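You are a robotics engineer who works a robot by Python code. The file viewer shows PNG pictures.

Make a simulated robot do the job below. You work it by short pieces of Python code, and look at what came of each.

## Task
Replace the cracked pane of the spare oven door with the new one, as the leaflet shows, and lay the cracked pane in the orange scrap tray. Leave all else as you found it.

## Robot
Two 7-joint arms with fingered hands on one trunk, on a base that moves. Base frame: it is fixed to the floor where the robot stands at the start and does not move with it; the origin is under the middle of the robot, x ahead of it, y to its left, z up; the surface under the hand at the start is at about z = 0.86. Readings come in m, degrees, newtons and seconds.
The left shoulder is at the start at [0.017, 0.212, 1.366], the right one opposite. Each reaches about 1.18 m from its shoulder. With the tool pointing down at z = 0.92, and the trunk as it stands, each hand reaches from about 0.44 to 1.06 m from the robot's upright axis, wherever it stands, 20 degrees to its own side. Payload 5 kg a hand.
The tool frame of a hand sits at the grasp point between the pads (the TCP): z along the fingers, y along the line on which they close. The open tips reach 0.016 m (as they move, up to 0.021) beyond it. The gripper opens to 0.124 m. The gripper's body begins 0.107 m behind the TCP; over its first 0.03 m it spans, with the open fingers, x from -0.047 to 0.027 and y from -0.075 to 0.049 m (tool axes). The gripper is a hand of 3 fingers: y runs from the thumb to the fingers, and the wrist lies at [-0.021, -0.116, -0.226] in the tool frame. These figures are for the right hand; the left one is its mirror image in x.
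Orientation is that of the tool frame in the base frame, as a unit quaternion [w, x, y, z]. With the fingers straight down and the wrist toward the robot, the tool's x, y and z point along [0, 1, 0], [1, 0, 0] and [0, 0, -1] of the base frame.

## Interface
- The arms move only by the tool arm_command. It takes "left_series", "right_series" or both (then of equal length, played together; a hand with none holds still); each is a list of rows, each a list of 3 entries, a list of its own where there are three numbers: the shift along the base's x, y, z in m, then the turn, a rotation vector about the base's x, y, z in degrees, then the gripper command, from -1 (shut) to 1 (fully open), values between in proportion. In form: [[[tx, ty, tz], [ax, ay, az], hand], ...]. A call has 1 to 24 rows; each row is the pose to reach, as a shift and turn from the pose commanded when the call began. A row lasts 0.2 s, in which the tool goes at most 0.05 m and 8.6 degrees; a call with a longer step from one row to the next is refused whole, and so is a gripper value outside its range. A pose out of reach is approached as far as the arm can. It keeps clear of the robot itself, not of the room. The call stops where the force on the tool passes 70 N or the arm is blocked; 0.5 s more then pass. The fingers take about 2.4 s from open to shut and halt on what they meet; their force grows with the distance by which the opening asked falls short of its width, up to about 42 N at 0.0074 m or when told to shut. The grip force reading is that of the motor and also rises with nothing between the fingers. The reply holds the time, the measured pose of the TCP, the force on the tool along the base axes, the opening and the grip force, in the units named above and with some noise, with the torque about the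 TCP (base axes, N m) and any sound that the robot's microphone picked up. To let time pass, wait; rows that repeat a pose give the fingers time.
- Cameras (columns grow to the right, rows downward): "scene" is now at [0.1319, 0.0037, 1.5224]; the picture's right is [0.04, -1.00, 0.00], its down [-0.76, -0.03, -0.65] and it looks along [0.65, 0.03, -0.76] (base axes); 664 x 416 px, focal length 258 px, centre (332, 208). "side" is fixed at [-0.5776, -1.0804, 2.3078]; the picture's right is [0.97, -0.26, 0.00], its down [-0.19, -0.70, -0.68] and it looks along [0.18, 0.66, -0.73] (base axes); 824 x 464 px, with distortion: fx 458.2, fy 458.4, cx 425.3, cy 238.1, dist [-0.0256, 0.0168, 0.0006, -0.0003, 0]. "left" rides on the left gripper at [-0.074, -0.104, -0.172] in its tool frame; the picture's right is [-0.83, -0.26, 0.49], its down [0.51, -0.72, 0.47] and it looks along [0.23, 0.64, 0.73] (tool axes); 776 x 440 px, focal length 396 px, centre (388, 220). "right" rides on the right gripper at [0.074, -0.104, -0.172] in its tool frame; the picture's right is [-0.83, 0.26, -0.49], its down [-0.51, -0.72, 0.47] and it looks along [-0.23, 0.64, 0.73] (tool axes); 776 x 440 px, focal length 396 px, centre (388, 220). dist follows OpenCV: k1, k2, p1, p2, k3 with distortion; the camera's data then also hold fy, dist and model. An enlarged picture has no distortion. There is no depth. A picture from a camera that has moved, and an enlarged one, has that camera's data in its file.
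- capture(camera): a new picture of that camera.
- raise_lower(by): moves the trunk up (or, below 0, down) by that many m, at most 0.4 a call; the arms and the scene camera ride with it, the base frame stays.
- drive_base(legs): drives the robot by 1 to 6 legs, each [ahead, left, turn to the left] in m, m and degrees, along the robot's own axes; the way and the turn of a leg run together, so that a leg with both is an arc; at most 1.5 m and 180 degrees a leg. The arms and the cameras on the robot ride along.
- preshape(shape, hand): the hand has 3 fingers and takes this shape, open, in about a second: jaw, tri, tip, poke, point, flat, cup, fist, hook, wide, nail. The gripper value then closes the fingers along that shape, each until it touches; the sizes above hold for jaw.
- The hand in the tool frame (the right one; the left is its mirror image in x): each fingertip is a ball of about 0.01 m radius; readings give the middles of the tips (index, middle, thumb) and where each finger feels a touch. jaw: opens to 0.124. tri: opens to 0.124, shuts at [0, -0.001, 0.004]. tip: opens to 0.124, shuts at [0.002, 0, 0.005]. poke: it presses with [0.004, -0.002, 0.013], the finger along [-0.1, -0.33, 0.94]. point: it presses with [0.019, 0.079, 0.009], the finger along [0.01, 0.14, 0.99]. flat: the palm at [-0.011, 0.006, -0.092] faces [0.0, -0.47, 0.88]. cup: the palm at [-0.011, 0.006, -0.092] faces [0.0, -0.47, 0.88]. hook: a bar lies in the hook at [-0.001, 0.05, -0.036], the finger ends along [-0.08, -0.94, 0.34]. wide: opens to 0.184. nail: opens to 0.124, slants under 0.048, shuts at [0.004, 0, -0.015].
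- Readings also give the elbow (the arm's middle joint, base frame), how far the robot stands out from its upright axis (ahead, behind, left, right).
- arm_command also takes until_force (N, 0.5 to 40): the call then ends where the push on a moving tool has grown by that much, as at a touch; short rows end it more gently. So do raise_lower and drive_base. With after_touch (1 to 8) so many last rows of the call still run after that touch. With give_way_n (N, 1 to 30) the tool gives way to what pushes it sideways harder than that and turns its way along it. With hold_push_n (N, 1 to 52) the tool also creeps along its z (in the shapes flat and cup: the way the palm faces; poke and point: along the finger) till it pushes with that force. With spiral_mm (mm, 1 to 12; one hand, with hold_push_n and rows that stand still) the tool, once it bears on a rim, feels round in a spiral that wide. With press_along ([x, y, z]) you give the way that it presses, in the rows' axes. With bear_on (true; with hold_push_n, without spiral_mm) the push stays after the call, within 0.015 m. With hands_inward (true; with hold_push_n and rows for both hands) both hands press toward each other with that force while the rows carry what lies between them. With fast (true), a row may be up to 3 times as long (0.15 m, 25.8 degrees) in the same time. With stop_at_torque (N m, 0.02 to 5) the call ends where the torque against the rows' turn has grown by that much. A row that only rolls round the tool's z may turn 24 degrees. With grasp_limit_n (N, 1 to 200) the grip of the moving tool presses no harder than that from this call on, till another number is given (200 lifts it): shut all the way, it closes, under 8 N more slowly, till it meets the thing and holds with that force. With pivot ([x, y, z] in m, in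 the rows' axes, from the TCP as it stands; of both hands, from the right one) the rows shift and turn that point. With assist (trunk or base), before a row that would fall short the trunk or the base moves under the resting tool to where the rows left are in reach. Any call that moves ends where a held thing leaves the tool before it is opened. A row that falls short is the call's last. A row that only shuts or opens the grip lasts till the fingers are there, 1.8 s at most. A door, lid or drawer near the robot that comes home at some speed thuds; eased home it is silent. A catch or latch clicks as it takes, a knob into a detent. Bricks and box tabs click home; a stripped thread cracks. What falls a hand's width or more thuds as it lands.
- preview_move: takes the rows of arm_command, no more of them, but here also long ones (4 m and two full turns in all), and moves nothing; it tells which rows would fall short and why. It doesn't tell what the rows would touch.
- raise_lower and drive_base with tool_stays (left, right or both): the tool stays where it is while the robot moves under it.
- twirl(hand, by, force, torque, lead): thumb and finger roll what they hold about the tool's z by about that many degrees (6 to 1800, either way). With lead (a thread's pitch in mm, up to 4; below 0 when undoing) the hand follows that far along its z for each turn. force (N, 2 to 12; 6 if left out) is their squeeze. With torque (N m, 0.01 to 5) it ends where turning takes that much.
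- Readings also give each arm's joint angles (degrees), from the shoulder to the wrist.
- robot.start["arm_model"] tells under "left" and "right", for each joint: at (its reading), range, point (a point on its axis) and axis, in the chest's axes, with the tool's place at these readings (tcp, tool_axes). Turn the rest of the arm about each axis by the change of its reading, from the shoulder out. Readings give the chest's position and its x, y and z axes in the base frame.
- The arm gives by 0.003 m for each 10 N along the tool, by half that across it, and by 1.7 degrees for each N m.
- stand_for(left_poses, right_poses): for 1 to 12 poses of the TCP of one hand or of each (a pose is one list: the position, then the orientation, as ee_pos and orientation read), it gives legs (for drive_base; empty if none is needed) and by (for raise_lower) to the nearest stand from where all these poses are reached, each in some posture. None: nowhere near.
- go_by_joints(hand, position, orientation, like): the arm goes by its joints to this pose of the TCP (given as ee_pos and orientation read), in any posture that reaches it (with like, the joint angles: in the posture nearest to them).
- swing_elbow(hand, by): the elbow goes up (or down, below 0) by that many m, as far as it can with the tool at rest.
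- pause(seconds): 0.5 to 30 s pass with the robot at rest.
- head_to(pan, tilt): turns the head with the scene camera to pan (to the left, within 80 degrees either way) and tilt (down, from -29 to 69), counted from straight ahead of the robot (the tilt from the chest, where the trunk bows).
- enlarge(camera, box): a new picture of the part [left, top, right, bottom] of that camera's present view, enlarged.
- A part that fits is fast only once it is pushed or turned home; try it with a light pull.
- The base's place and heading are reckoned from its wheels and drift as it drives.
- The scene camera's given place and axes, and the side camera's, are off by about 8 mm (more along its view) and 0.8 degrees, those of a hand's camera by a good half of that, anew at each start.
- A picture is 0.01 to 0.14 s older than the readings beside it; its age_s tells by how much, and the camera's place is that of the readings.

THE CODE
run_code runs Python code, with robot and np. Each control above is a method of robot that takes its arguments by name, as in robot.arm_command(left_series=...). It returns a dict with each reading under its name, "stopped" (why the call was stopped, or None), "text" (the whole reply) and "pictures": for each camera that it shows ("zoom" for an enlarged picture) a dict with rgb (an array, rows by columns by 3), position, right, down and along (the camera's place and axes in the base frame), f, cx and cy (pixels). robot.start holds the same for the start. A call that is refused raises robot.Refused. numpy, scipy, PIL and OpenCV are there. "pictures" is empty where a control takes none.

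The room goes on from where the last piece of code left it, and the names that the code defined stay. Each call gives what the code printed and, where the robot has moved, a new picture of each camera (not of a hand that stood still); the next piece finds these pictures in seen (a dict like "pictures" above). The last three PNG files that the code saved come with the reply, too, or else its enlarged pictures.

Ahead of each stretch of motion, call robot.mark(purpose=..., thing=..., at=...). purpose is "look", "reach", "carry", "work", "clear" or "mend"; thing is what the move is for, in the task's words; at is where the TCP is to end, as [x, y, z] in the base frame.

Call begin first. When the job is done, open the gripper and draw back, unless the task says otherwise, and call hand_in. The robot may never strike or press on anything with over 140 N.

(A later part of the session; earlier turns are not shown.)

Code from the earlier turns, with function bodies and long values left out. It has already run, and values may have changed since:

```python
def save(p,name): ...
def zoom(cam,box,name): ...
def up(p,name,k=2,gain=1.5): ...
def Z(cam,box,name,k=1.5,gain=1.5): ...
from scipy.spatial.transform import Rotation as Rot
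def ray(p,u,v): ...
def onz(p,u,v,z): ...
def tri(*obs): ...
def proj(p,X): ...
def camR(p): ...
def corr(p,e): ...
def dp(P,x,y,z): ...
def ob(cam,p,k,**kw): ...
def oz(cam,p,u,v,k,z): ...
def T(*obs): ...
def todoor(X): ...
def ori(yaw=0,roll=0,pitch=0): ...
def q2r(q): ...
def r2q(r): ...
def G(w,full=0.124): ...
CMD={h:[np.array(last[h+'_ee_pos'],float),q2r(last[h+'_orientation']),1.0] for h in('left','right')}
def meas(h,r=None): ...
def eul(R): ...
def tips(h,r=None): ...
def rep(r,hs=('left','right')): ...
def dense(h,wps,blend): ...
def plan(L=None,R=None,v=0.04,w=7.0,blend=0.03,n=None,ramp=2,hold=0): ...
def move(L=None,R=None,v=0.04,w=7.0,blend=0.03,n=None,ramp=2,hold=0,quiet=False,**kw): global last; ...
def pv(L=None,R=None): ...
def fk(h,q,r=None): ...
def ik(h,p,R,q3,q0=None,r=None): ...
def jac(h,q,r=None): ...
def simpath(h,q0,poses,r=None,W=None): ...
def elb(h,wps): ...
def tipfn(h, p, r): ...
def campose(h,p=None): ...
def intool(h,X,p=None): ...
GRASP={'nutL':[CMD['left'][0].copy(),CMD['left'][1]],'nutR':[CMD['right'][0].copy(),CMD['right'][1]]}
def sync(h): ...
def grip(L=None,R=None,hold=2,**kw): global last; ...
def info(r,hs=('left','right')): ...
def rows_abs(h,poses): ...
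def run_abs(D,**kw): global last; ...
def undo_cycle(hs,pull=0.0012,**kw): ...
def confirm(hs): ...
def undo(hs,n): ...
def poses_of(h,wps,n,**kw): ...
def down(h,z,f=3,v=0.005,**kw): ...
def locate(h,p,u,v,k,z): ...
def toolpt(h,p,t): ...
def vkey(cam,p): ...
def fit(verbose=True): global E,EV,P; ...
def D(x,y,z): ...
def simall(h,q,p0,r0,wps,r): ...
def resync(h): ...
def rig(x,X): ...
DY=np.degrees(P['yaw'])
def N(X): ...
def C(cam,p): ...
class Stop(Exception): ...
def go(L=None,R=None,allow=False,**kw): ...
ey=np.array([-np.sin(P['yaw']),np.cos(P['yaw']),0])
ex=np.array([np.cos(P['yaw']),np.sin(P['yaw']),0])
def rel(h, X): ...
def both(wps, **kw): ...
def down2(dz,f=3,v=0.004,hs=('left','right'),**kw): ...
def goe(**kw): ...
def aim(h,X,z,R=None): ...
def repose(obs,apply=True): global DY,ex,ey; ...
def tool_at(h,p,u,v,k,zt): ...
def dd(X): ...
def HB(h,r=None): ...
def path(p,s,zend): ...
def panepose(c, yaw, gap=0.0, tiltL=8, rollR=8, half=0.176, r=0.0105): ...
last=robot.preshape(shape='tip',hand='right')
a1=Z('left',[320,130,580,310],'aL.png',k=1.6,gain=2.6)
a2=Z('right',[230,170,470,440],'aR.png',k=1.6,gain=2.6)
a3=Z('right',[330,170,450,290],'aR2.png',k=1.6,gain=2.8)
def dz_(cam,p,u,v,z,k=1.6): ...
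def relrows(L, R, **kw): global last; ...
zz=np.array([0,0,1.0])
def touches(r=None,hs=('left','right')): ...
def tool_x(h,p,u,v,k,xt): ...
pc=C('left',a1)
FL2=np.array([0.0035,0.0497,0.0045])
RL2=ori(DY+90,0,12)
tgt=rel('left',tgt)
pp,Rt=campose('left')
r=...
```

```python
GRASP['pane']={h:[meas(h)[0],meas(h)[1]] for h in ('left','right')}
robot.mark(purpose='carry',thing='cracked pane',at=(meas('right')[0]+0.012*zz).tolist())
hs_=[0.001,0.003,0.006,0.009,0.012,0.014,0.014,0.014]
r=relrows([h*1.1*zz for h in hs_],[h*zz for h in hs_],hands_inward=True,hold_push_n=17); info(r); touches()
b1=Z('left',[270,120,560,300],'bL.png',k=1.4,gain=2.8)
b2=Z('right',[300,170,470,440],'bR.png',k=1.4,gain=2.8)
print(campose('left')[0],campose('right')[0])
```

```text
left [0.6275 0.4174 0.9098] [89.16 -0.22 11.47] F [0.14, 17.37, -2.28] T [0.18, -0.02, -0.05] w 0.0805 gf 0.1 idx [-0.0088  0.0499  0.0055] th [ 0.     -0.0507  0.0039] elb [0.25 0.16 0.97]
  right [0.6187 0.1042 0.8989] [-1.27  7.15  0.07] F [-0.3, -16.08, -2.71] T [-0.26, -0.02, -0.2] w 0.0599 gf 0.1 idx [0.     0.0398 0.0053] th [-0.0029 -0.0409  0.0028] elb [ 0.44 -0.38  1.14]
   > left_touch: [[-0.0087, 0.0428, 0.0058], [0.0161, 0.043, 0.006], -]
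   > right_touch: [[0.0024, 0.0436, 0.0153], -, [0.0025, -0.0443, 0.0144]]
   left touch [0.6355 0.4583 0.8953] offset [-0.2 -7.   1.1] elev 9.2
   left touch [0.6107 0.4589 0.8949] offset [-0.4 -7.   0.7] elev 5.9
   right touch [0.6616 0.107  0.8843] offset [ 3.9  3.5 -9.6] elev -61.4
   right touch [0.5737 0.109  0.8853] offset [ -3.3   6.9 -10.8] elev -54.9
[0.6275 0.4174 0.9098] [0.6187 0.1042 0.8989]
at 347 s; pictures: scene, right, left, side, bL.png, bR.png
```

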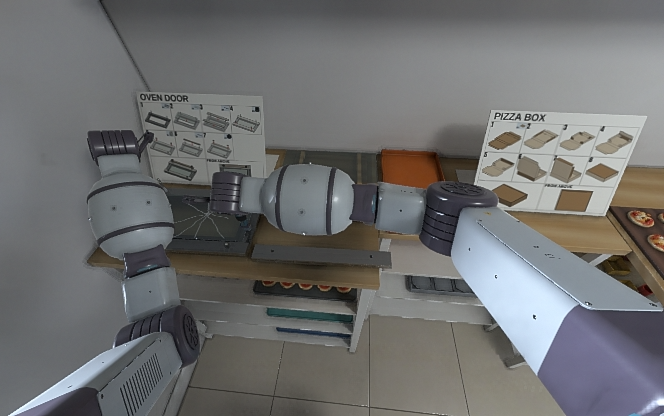

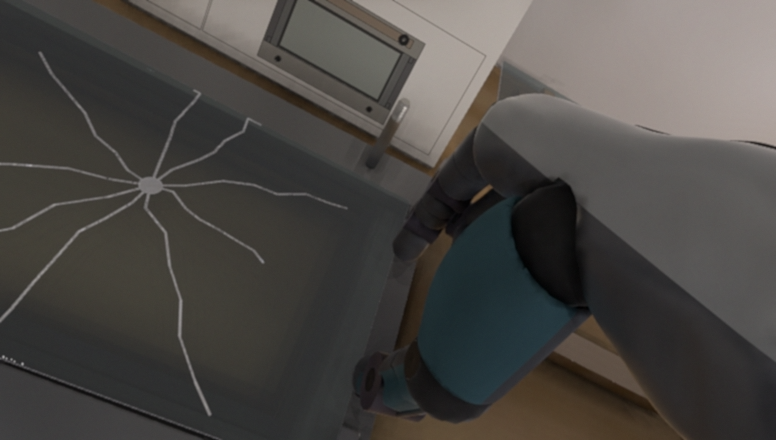

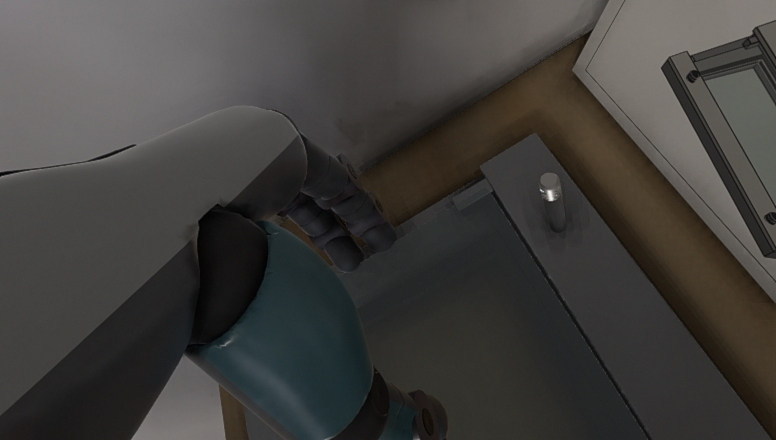

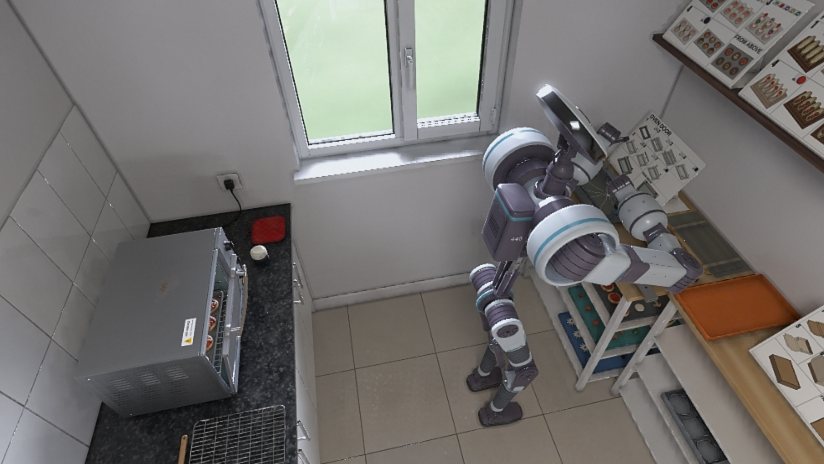

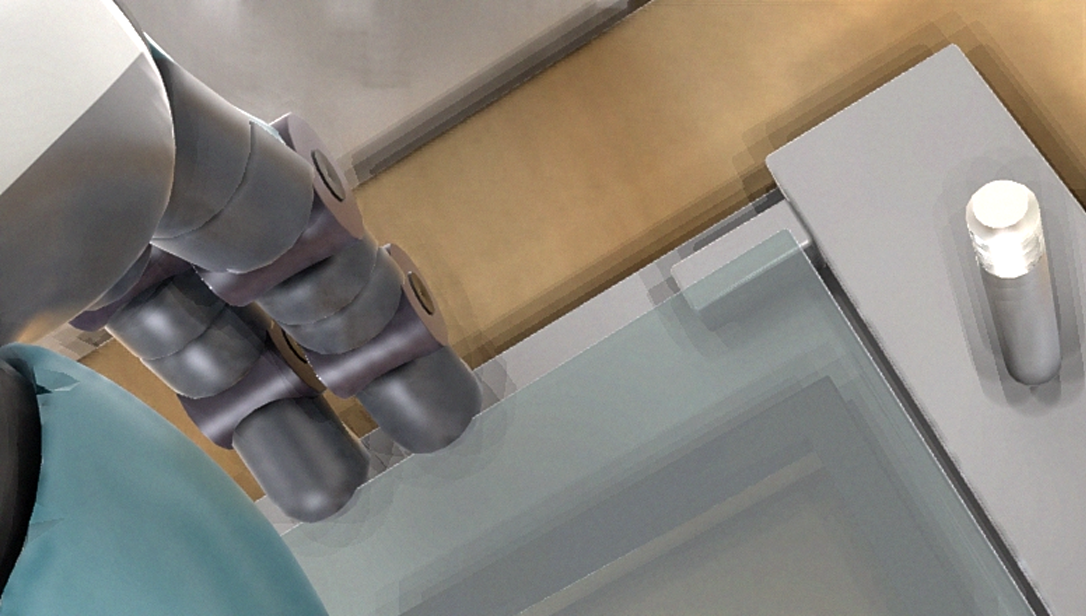

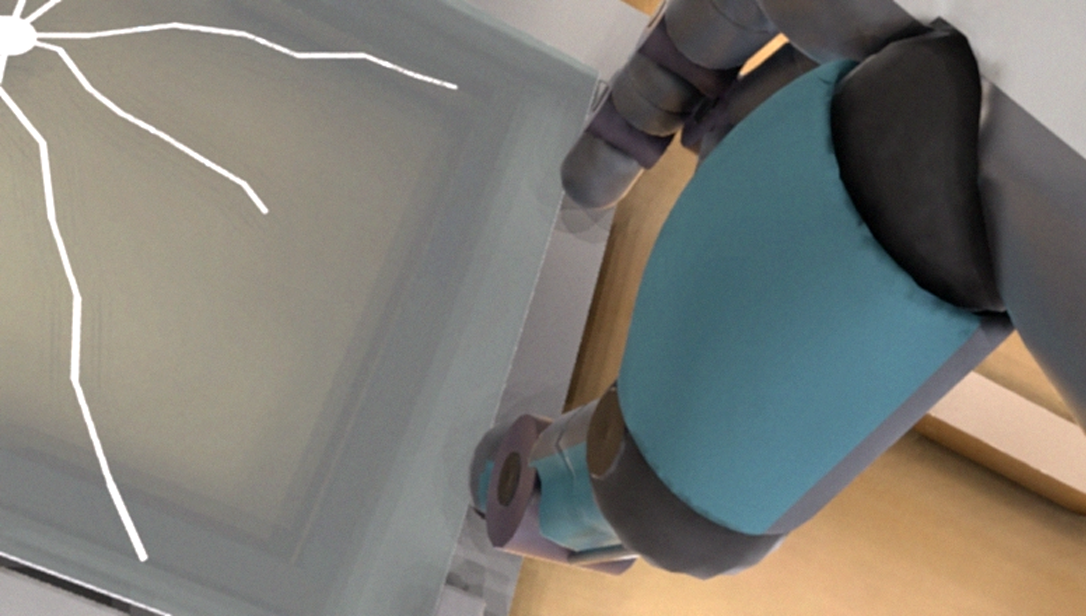

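```python
from scipy.optimize import least_squares
f0=[(52,70),(543,121),(323,256),(168,620),(233,58),(365,88),(441,87),(80,183),(111,345),(103,430),(705,100)]
f1=[(13,36),(456,87),(266,211),(143,558),(175,25),(298,55),(363,55),(43,142),(78,297),(74,378),(598,73)]
CR=np.array([np.r_[dd(oz('right',a2,u,v,1.6,0.8845)),0] for u,v in f0]); print(CR.round(4))
def panefit(cam,p,pts,uv,k):
    pc=C(cam,p)
    def W(x): return Rot.from_euler('ZXY',x[3:],degrees=True).apply(pts)+x[:3]
    s=least_squares(lambda x:np.concatenate([proj(pc,w)*k-np.array(q) for w,q in zip(W(x),uv)]),np.r_[D(0,0,0.8845),DY,0,0],x_scale=[.001]*3+[.3]*3)
    return s.x,np.sqrt(np.mean(s.fun**2))
x,e=panefit('right',b2,CR,f1,1.4); print(x.round(4),e); Rp=Rot.from_euler('ZXY',x[3:],degrees=True)
for q in ([0.04,-0.177,0],[-0.04,-0.177,0],[0,0.175,0]): w=Rp.apply(q)+x[:3]; print(q,w.round(4),'in right tool',intool('right',w,b2).round(4))
b3=Z('right',[370,195,440,275],'bR1.png',k=1.3,gain=2.8)
b4=Z('right',[320,335,400,440],'bR2.png',k=1.3,gain=2.8)
b5=Z('scene',[215,195,275,260],'bS.png',k=1.4,gain=1.8)
```

```text
[[ 0.0039 -0.0457  0.    ]
 [ 0.0472 -0.1401  0.    ]
 [-0.0087 -0.1128  0.    ]
 [-0.0789 -0.1235  0.    ]
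 [ 0.0255 -0.0726  0.    ]
 [ 0.0334 -0.1003  0.    ]
 [ 0.0431 -0.1149  0.    ]
 [-0.0159 -0.0653  0.    ]
 [-0.042  -0.0891  0.    ]
 [-0.0559 -0.0968  0.    ]
 [ 0.077  -0.1757  0.    ]]
[ 0.6232  0.2862  0.8916 -0.7988  1.7314 -1.3443] 1.230192006830344
[0.04, -0.177, 0] [0.6607 0.1087 0.8872] in right tool [0.0039 0.0419 0.0122]
[-0.04, -0.177, 0] [0.5807 0.1099 0.8853] in right tool [ 0.0031 -0.0381  0.0141]
[0, 0.175, 0] [0.6256 0.4611 0.8969] in right tool [ 0.3539 -0.001   0.0465]
at 347 s; pictures: bR1.png, bR2.png, bS.png
```

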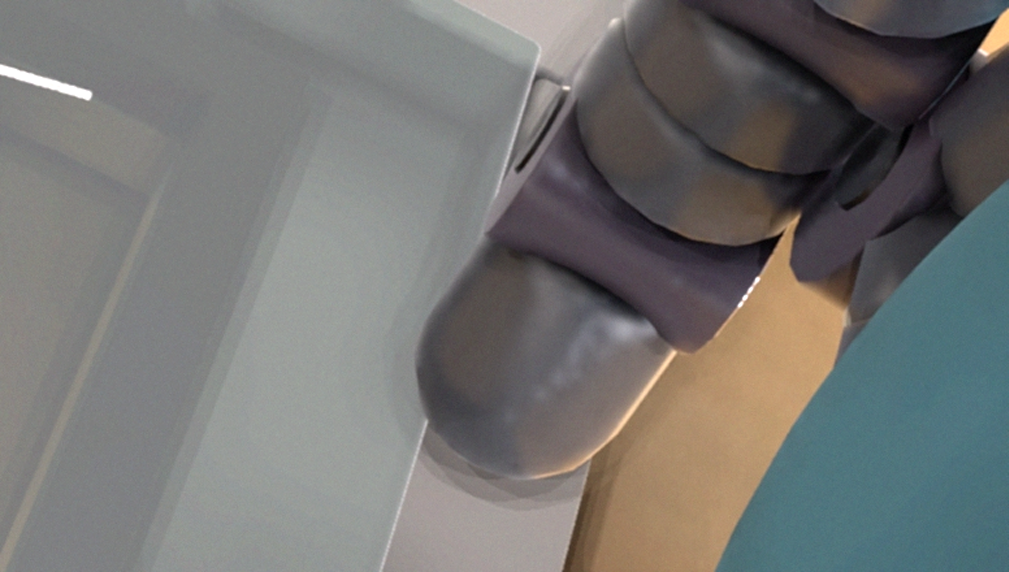

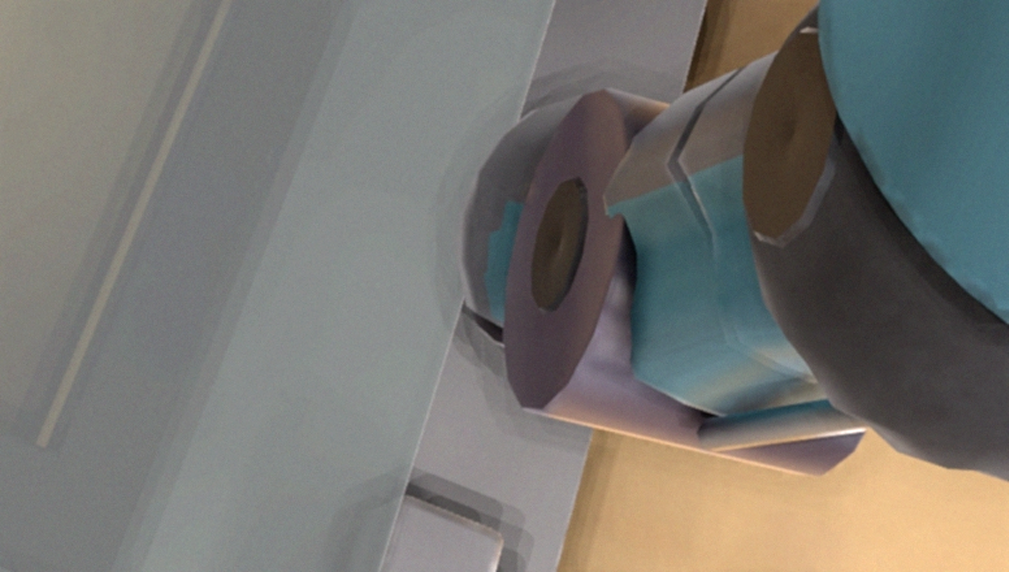

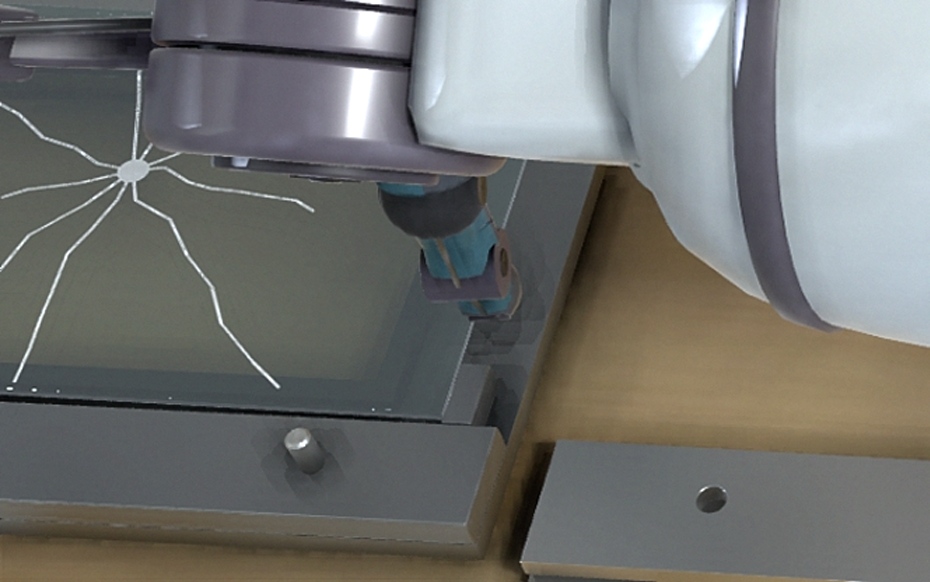

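```python
robot.mark(purpose='mend',thing='cracked pane',at=(meas('right')[0]-0.004*zz).tolist())
r=relrows([-h*zz for h in (0.002,0.005,0.009,0.012,0.0135)],[-h*zz for h in (0.0005,0.001,0.002,0.003,0.004)],hands_inward=True,hold_push_n=14); info(r); touches()
r=relrows([0.003*ey+0.0005*zz,0.006*ey+0.0015*zz,0.0085*ey+0.002*zz],[-0.004*ey,-0.009*ey,-0.013*ey]); info(r); touches()
for h in ('left','right'): resync(h); print(h,CMD[h][0],[np.round(todoor(CMD[h][0]+CMD[h][1].apply(t)),4) for t in r[h+'_fingertips']])
```

```text
left [0.627  0.4192 0.8966] [88.98 -0.34 11.38] F [1.8, 15.4, 0.4] T [0.21, -0.03, -0.11] w 0.0793 gf 0.0 idx [-0.0087  0.0493  0.0044] th [ 0.     -0.0507  0.0039] elb [0.24 0.17 0.97]
  right [0.6188 0.1018 0.8969] [-1.56  7.19  0.36] F [-0.1, -15.4, 0.2] T [-0.28, 0.1, -0.25] w 0.0596 gf 0.1 idx [0.0006 0.0386 0.0052] th [-0.0009 -0.0402  0.0041] elb [ 0.44 -0.38  1.14]
   > left_touch: [[-0.0075, 0.042, 0.0076], [0.0152, 0.0423, 0.0065], -]
   > right_touch: [[0.0038, 0.0421, 0.0167], -, [0.0032, -0.0458, 0.016]]
   left touch [0.6362 0.4574 0.8816] offset [-1.3 -7.8 -1.7] elev -12.1
   left touch [0.6135 0.4583 0.8826] offset [-0.1 -6.3 -0.5] elev -4.1
   right touch [0.6606 0.1074 0.8802] offset [  3.5   4.5 -11. ] elev -62.5
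   right touch [0.5727 0.1088 0.8814] offset [ -5.5   5.7 -11.3] elev -54.8
  left [0.6282 0.4238 0.8968] [89.01 -0.22 11.89] F [-0.3, 4.5, -1.5] T [-0.01, -0.02, 0.0] w 0.0754 gf 0.0 idx [-0.0079  0.0454  0.0054] th [ 0.     -0.0507  0.0039] elb [0.24 0.17 0.97]
  right [0.6156 0.096  0.8969] [-0.7   7.88  0.06] F [0.3, 1.0, 0.1] T [-0.03, 0.0, 0.04] w 0.0596 gf 0.0 idx [0.0006 0.0386 0.0052] th [ 0.0019 -0.0408  0.0039] elb [ 0.44 -0.4   1.14]
   > left_touch: [[-0.0083, 0.0376, 0.0063], [0.0166, 0.0376, 0.0069], -]
   left touch [0.6374 0.4589 0.8837] offset [ 0.3 -7.8  0.7] elev 5.4
   left touch [0.6125 0.4591 0.883 ] offset [-0.3 -9.1 -0.7] elev -4.5
left [0.6284 0.4236 0.8972] [array([0.0124, 0.1822, 0.8826]), array([-0.0119,  0.1833,  0.8834]), array([0.0047, 0.0884, 0.9038])]
right [0.6157 0.0961 0.8979] [array([ 0.0371, -0.1872,  0.8928]), array([-0.005 , -0.2106,  0.9517]), array([-0.0423, -0.1868,  0.8943])]
at 349 s; pictures: scene, right, left, side
```

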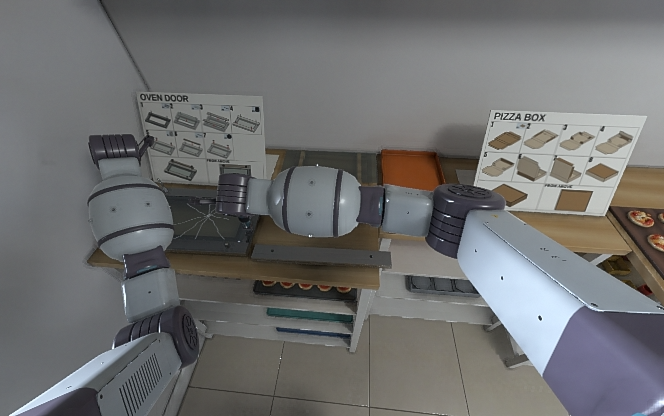

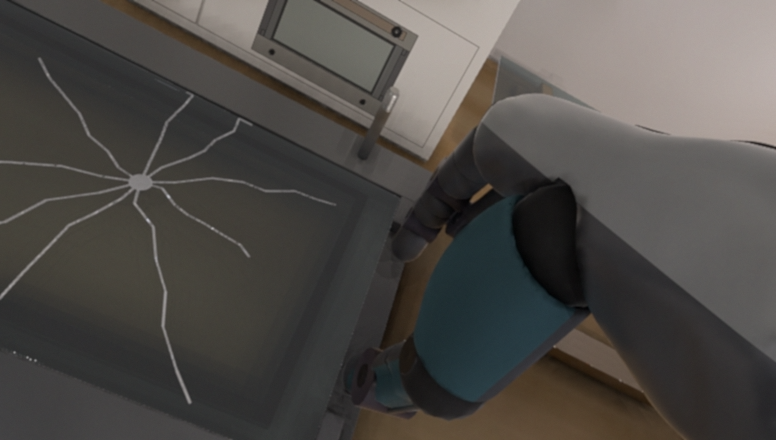

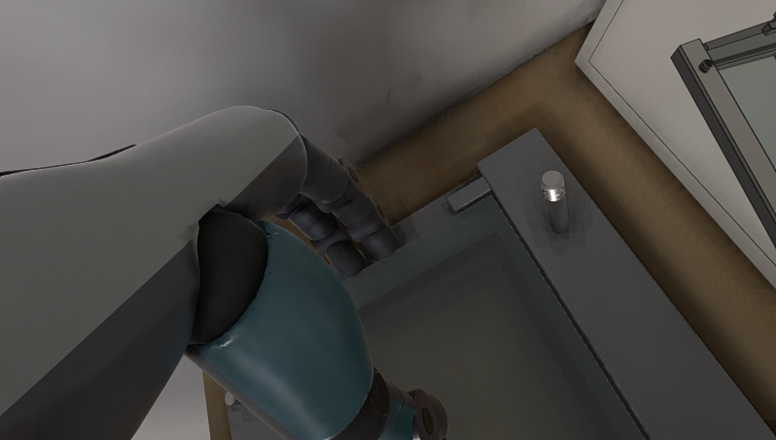

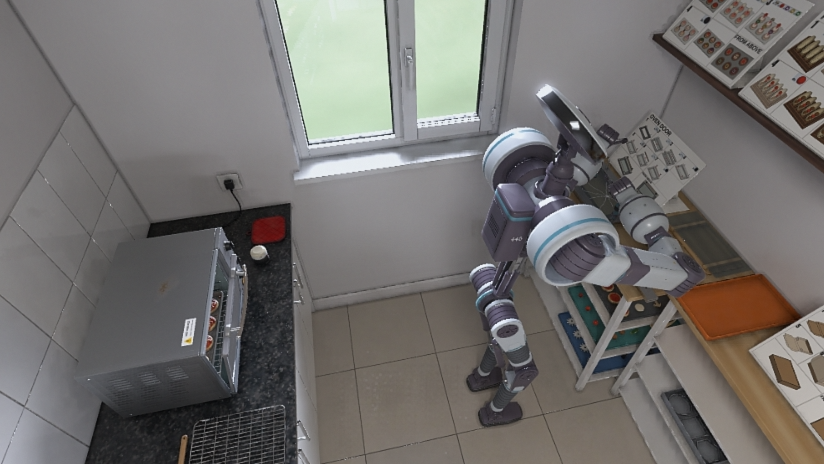

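```python
RR2=ori(DY,24,0); FR2=np.array([0.0005,-0.0005,0.0045])
tgt=D(-0.003,-0.1895,0.8885)-RR2.apply(FR2); tgt=rel('right',tgt)
robot.mark(purpose='mend',thing='cracked pane',at=tgt.tolist())
r=goe(R=[(tgt+[0,0,0.005],RR2),(tgt,RR2)],v=0.006,w=4,ramp=1,blend=0.003)
r=down2(0.009,f=2.5,v=0.0015,hs=('right',)); touches()
for h in ('left','right'):
    pp,Rt=campose(h); print(h,[np.round(todoor(pp+Rt.apply(t)),4) for t in r[h+'_fingertips']],r[h+'_force'])
b2=Z('right',[300,170,470,440],'bR.png',k=1.4,gain=2.8)
```

```text
right [0.6166 0.0907 0.8908] [-1.03 23.87  0.02] F [-0.4, 0.0, -0.5] T [0.02, -0.01, 0.03] w 0.0599 gf 0.0 idx [0.0003 0.039  0.0054] th [ 0.0001 -0.0399  0.004 ] elb [ 0.41 -0.45  1.1 ]
down: stopped in row 4 (right hand): the force on the tool changed by as much as 
  right [0.6162 0.0916 0.8896] [-1.13 23.83  0.07] F [-0.3, -0.2, 0.9] T [0.0, 0.0, -0.03] w 0.0603 gf 0.0 idx [0.0003 0.039  0.0054] th [ 0.0001 -0.0399  0.004 ] elb [ 0.41 -0.45  1.1 ]
   > left_touch: [[-0.0141, 0.0549, 0.0162], -, -]
   > right_touch: [-, -, [-0.0086, -0.0449, 0.0157]]
   left touch [0.6418 0.4718 0.8719] offset [  5.6   2.3 -12.1] elev -63.5
   right touch [0.5707 0.0915 0.871 ] offset [ -5.1  -3.1 -14.2] elev -67.3
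left [array([0.0128, 0.1849, 0.8814]), array([-0.0119,  0.1835,  0.8817]), array([0.0044, 0.0865, 0.9032])] [0.1, -1.0, 0.8]
right [array([ 0.0381, -0.1909,  0.8848]), array([-0.0046, -0.229 ,  0.9355]), array([-0.0408, -0.1917,  0.8861])] [-0.3, -0.2, 0.9]
at 352 s; pictures: scene, right, left, side, bR.png
```

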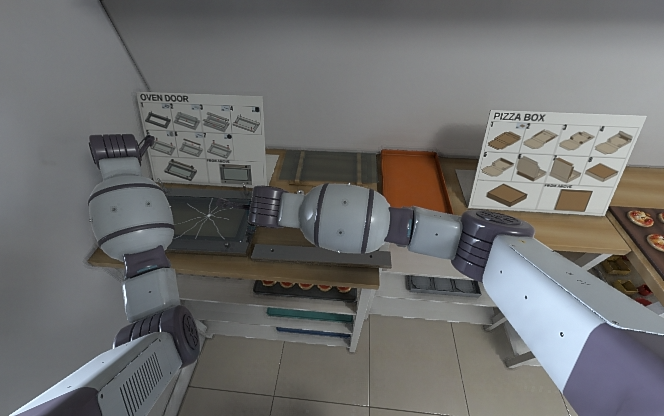

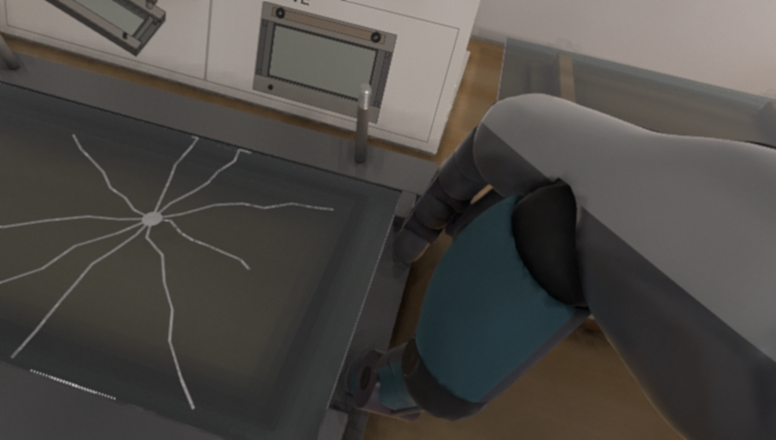

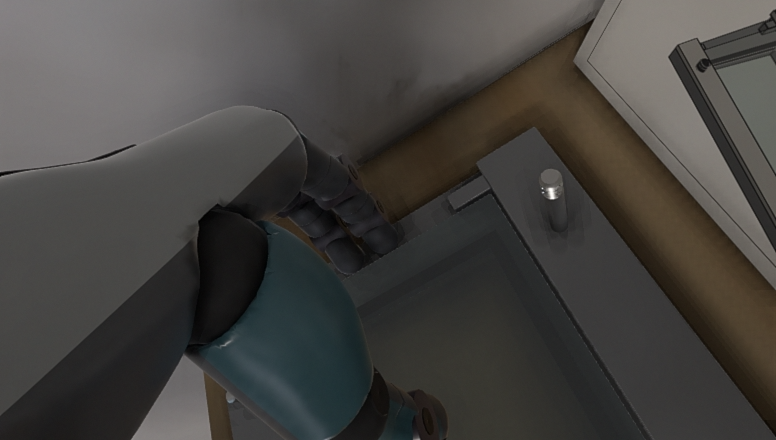

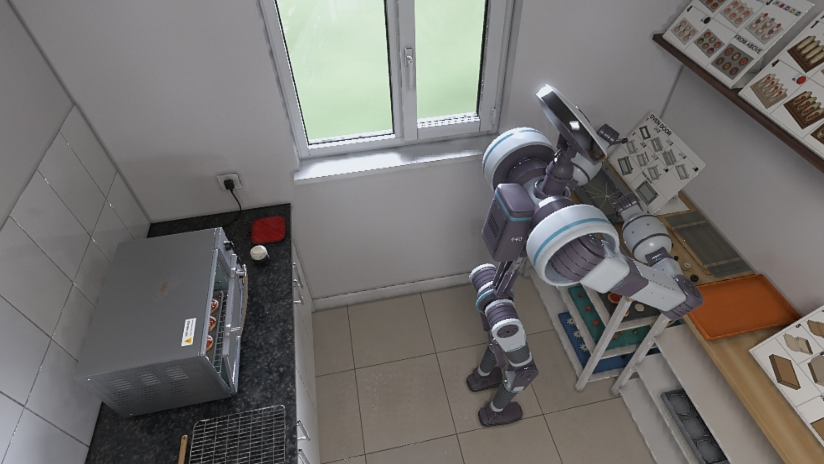

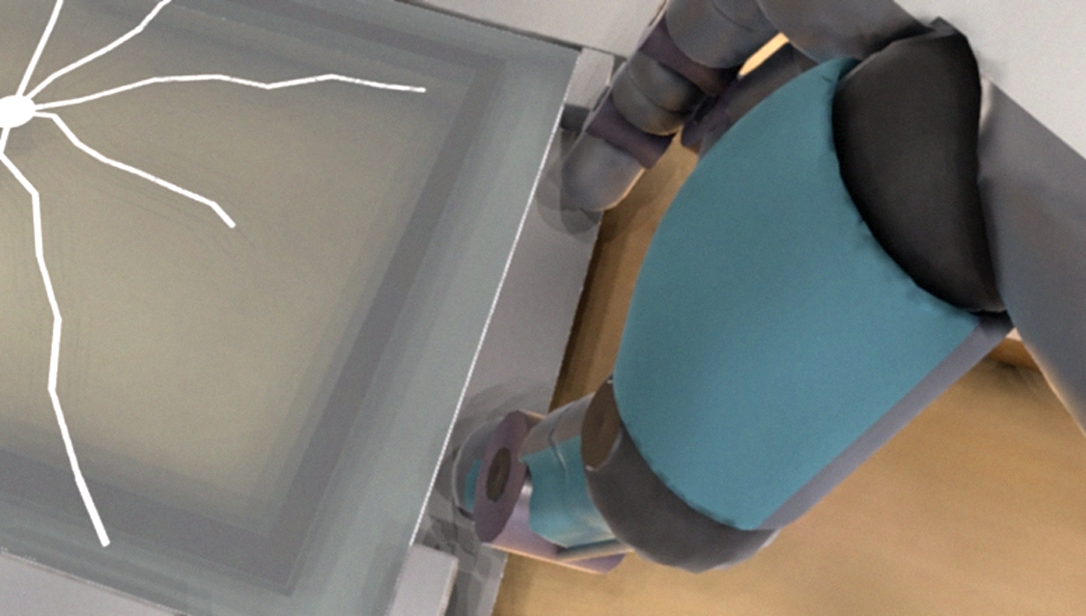

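```python
robot.mark(purpose='work',thing='cracked pane',at=(meas('right')[0]+0.008*ey).tolist())
r=relrows([-0.0005*zz,-0.0012*zz,-0.002*zz]+[-0.002*zz]*4,[0.002*ey,0.0035*ey-0.0003*zz]+[0.004*ey-0.0006*zz]*5,hands_inward=True,hold_push_n=14); info(r); touches()
b2=Z('right',[300,170,470,440],'bR.png',k=1.4,gain=2.8)
b1=Z('left',[270,120,560,300],'bL.png',k=1.4,gain=2.8)
print(campose('left')[0],campose('right')[0])
```

```text
left [0.628  0.4172 0.8976] [89.02 -0.43 11.22] F [1.43, 13.2, 0.66] T [0.29, -0.01, -0.08] w 0.0828 gf 0.0 idx [-0.0085  0.0511  0.0054] th [ 0.     -0.0507  0.0039] elb [0.24 0.16 0.96]
  right [0.6171 0.1002 0.888 ] [-1.37 23.41  0.19] F [-1.18, -14.14, 3.73] T [-0.08, 0.08, 0.04] w 0.0597 gf 0.1 idx [-0.0007  0.0401  0.0058] th [-0.0021 -0.0419  0.0037] elb [ 0.41 -0.44  1.1 ]
   > left_touch: [[-0.0094, 0.0448, 0.006], [0.0152, 0.0444, 0.0065], -]
   > right_touch: [[0.0057, 0.0402, 0.0085], -, [0.0019, -0.0427, 0.0102]]
   left touch [0.6367 0.4583 0.8851] offset [ 0.8 -6.3  0.6] elev 5.8
   left touch [0.6121 0.4582 0.8844] offset [ 0.3 -8.   0.1] elev 0.5
   right touch [0.6572 0.1097 0.8844] offset [0.3 6.9 0.1] elev 0.6
   right touch [0.5742 0.1088 0.8816] offset [-0.7  6.3 -4.4] elev -34.7
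[0.628  0.4172 0.8976] [0.6171 0.1002 0.888 ]
at 354 s; pictures: scene, right, left, side, bR.png, bL.png
```

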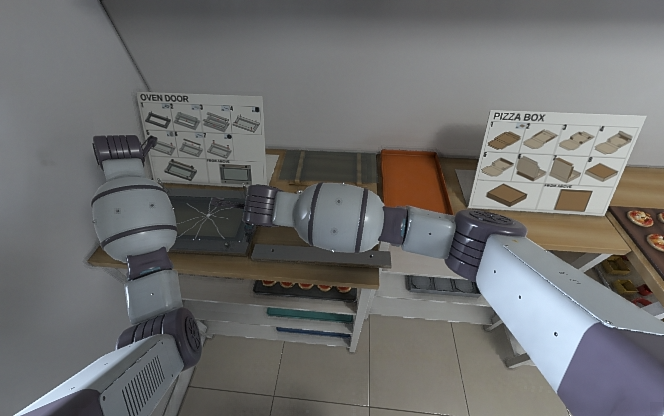

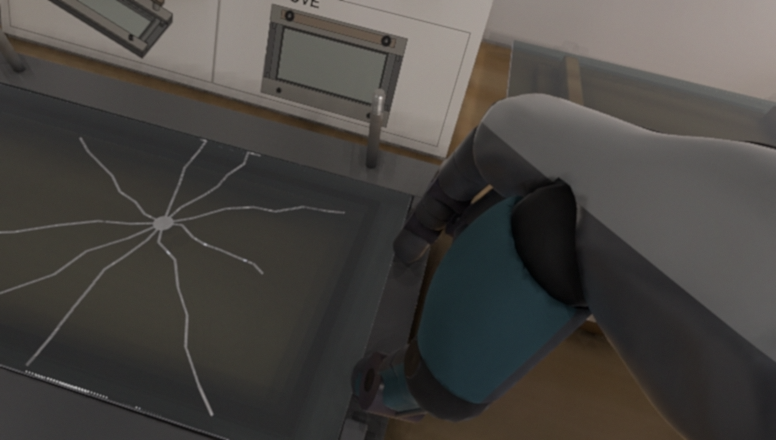

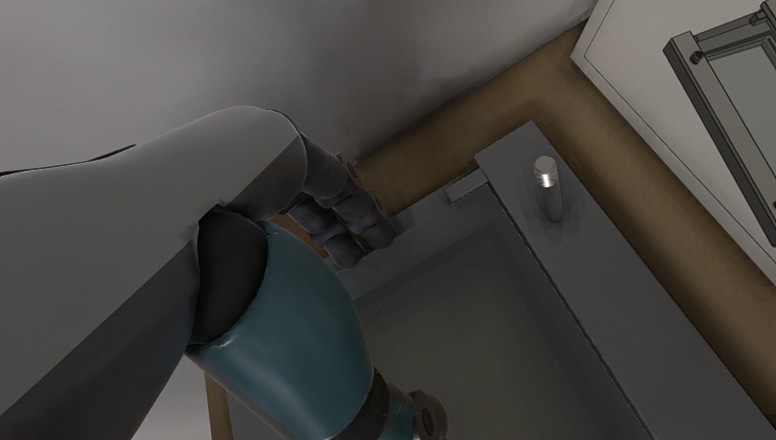

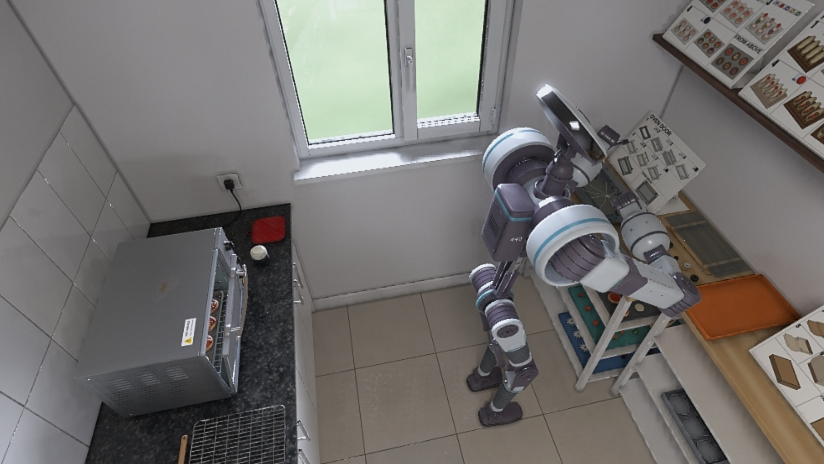

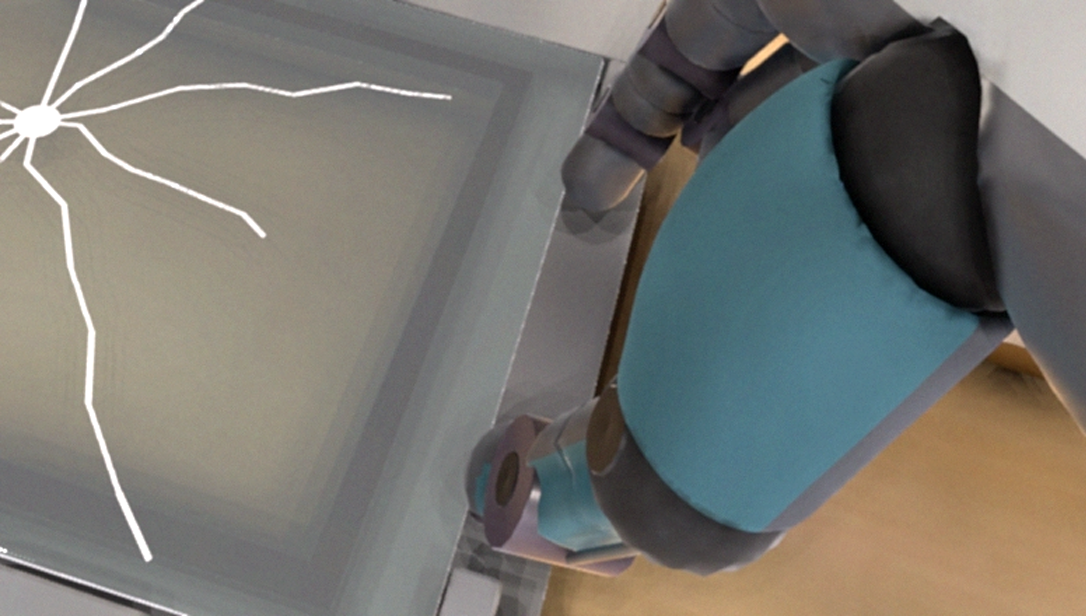

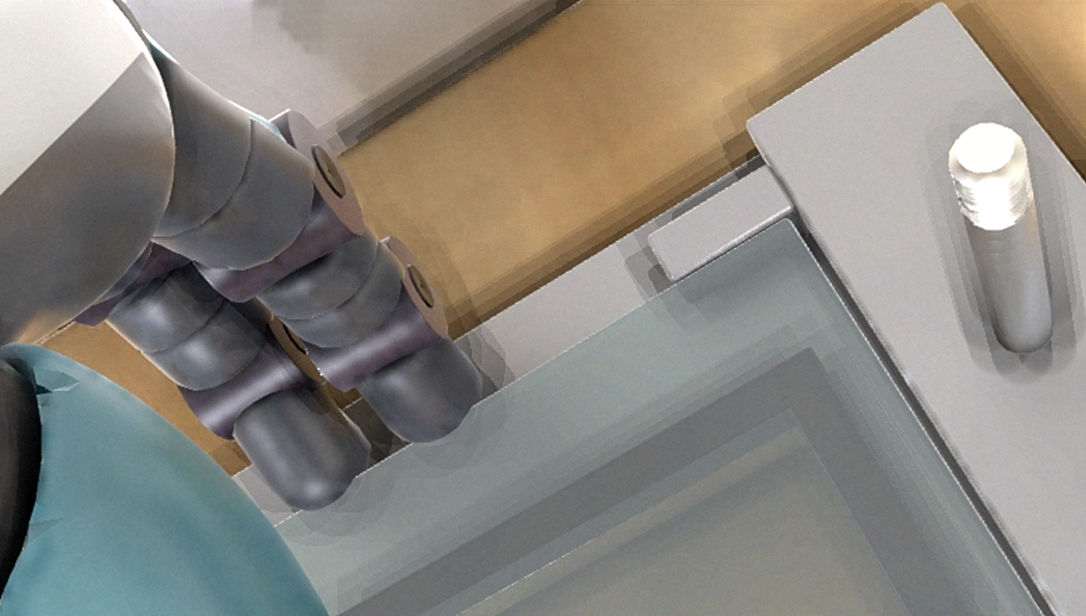

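```python
GRASP['pane']={h:[meas(h)[0],meas(h)[1]] for h in ('left','right')}
b2_0=b2
robot.mark(purpose='carry',thing='cracked pane',at=(meas('right')[0]+0.012*zz).tolist())
hs_=[0.001,0.003,0.006,0.009,0.012,0.014,0.014]
r=relrows([h*zz for h in hs_],[h*1.05*zz for h in hs_],hands_inward=True,hold_push_n=17); info(r); touches()
b2=Z('right',[300,170,470,440],'bR.png',k=1.4,gain=2.8)
b1=Z('left',[270,120,560,300],'bL.png',k=1.4,gain=2.8)
print(campose('left')[0],campose('right')[0])
```

```text
left [0.6287 0.4176 0.9098] [89.1  -0.29 11.29] F [0.2, 18.2, -3.0] T [0.14, 0.0, -0.08] w 0.0794 gf 0.2 idx [-0.0087  0.0491  0.0057] th [ 0.     -0.0507  0.0039] elb [0.25 0.16 0.97]
  right [0.6166 0.1    0.9007] [-1.03 23.23  0.03] F [-1.2, -18.3, -3.3] T [-0.18, 0.04, 0.23] w 0.0603 gf 0.1 idx [0.0001 0.0398 0.0049] th [-0.001  -0.0411  0.0045] elb [ 0.41 -0.44  1.1 ]
   > left_touch: [[-0.0082, 0.0416, 0.0055], [0.0162, 0.0413, 0.0056], -]
   > right_touch: [[0.0044, 0.0411, 0.0114], -, [0.0051, -0.0436, 0.0113]]
   left touch [0.6368 0.4571 0.8976] offset [-0.6 -7.3  1.7] elev 13.1
   left touch [0.6124 0.4572 0.8974] offset [-0.2 -7.6  1.4] elev 10.8
   right touch [0.6592 0.1077 0.8914] offset [ 1.4  6.5 -4.3] elev -32.8
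   right touch [0.5745 0.1096 0.8918] offset [-2.4  8.3 -3.9] elev -24.0
[0.6287 0.4176 0.9098] [0.6166 0.1    0.9007]
at 356 s; pictures: scene, right, left, side, bR.png, bL.png
```

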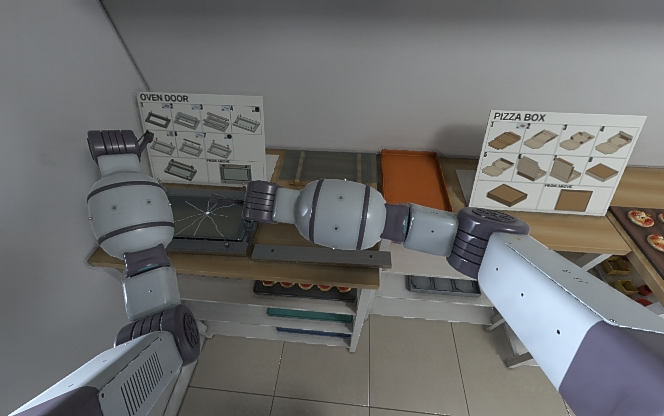

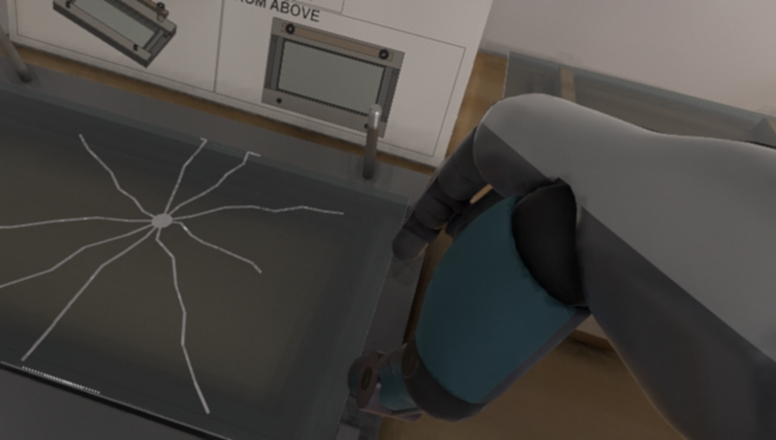

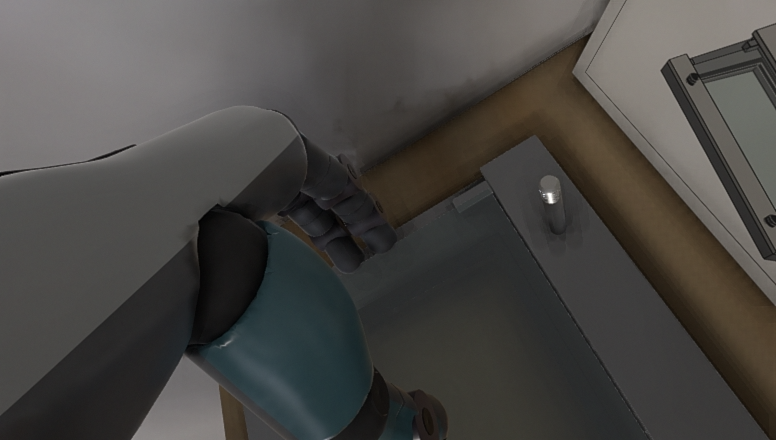

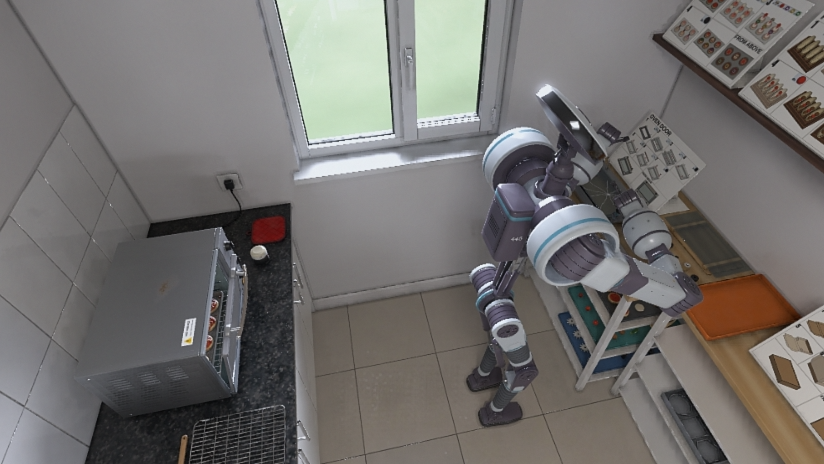

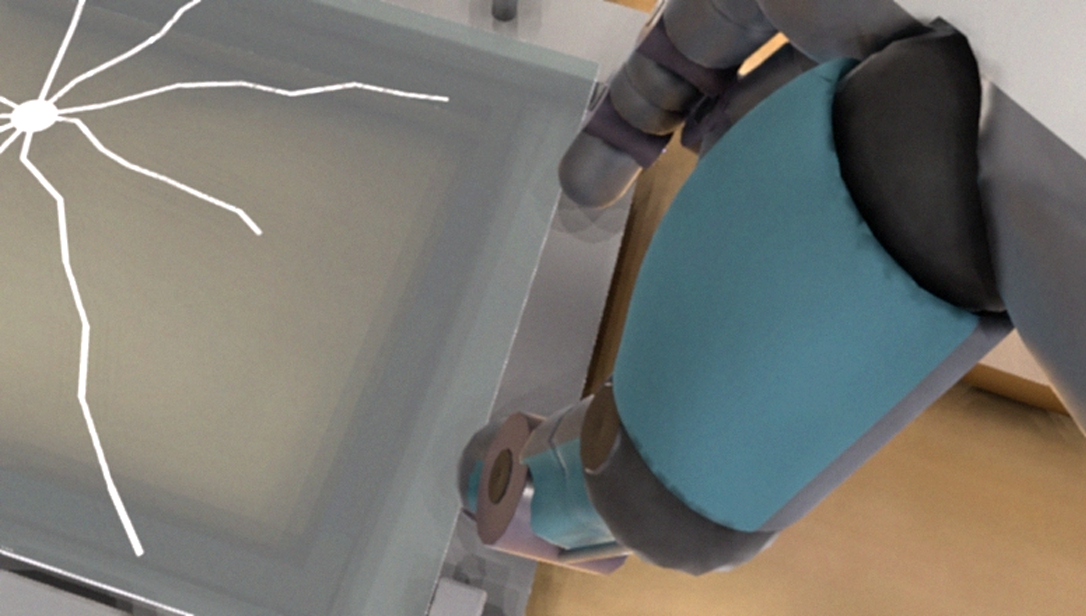

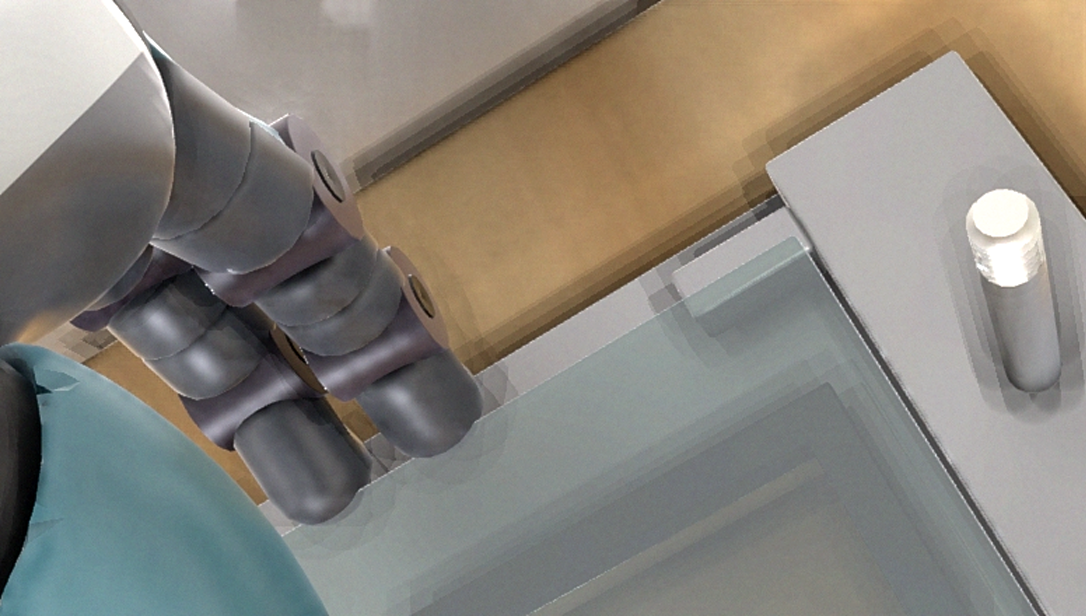

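```python
ps=robot.capture(camera='scene')['pictures']['scene']
print('pizza leaflet bottom left',oz('scene',ps,469,207,1,0.86),'tray near rim',oz('scene',ps,452,232,1,0.886))
def smooth_rows(wps,v=0.03,ramp=3,n=None):
    W=np.array([np.zeros(3)]+[np.array(w,float) for w in wps]); seg=np.linalg.norm(np.diff(W,axis=0),axis=1); u=np.r_[0,np.cumsum(seg)]
    N=n or int(np.ceil(u[-1]/v+ramp)); sp=np.array([min(1,(i+1)/(ramp+1),(N-i)/(ramp+1)) for i in range(N)]); s=np.cumsum(sp)/sp.sum()*u[-1]
    return [np.array([np.interp(x,u,W[:,i]) for i in range(3)]) for x in s]
c0=D(-0.002,0,0); sh=np.array([0.63,-0.405,0])-c0; sh[2]=0.016; print(sh)
rows=[0.005*zz,0.011*zz-0.002*ex]+[0.011*zz-0.002*ex+w for w in smooth_rows([0.005*zz-0.02*ey-0.002*ex,0.005*zz-0.33*ey-0.002*ex,sh-0.011*zz+0.002*ex],n=22)]
print(np.round(np.diff(np.array(rows),axis=0)[:,1],3))
print(robot.preview_move(left_series=[[w.tolist(),[0,0,0],CMD['left'][2]] for w in rows],right_series=[[w.tolist(),[0,0,0],CMD['right'][2]] for w in rows])['text'])
```

```text
pizza leaflet bottom left [ 0.7146 -0.5979  0.86  ] tray near rim [ 0.5913 -0.5025  0.886 ]
[ 0.011  -0.6899  0.016 ]
[ 0.    -0.009 -0.018 -0.027 -0.036 -0.036 -0.036 -0.036 -0.036 -0.036 -0.036 -0.036 -0.036 -0.036 -0.036 -0.036 -0.036 -0.036 -0.036 -0.036 -0.027 -0.018
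 -0.009]
every row is in reach
left fingertips at the last pose, as now bent (base frame): [[0.647, -0.231, 0.911], [0.623, -0.231, 0.911], [0.637, -0.328, 0.933]]
right fingertips at the last pose, as now bent (base frame): [[0.667, -0.583, 0.915], [0.622, -0.619, 0.966], [0.586, -0.583, 0.915]]
at 356 s; pictures: scene, side
```

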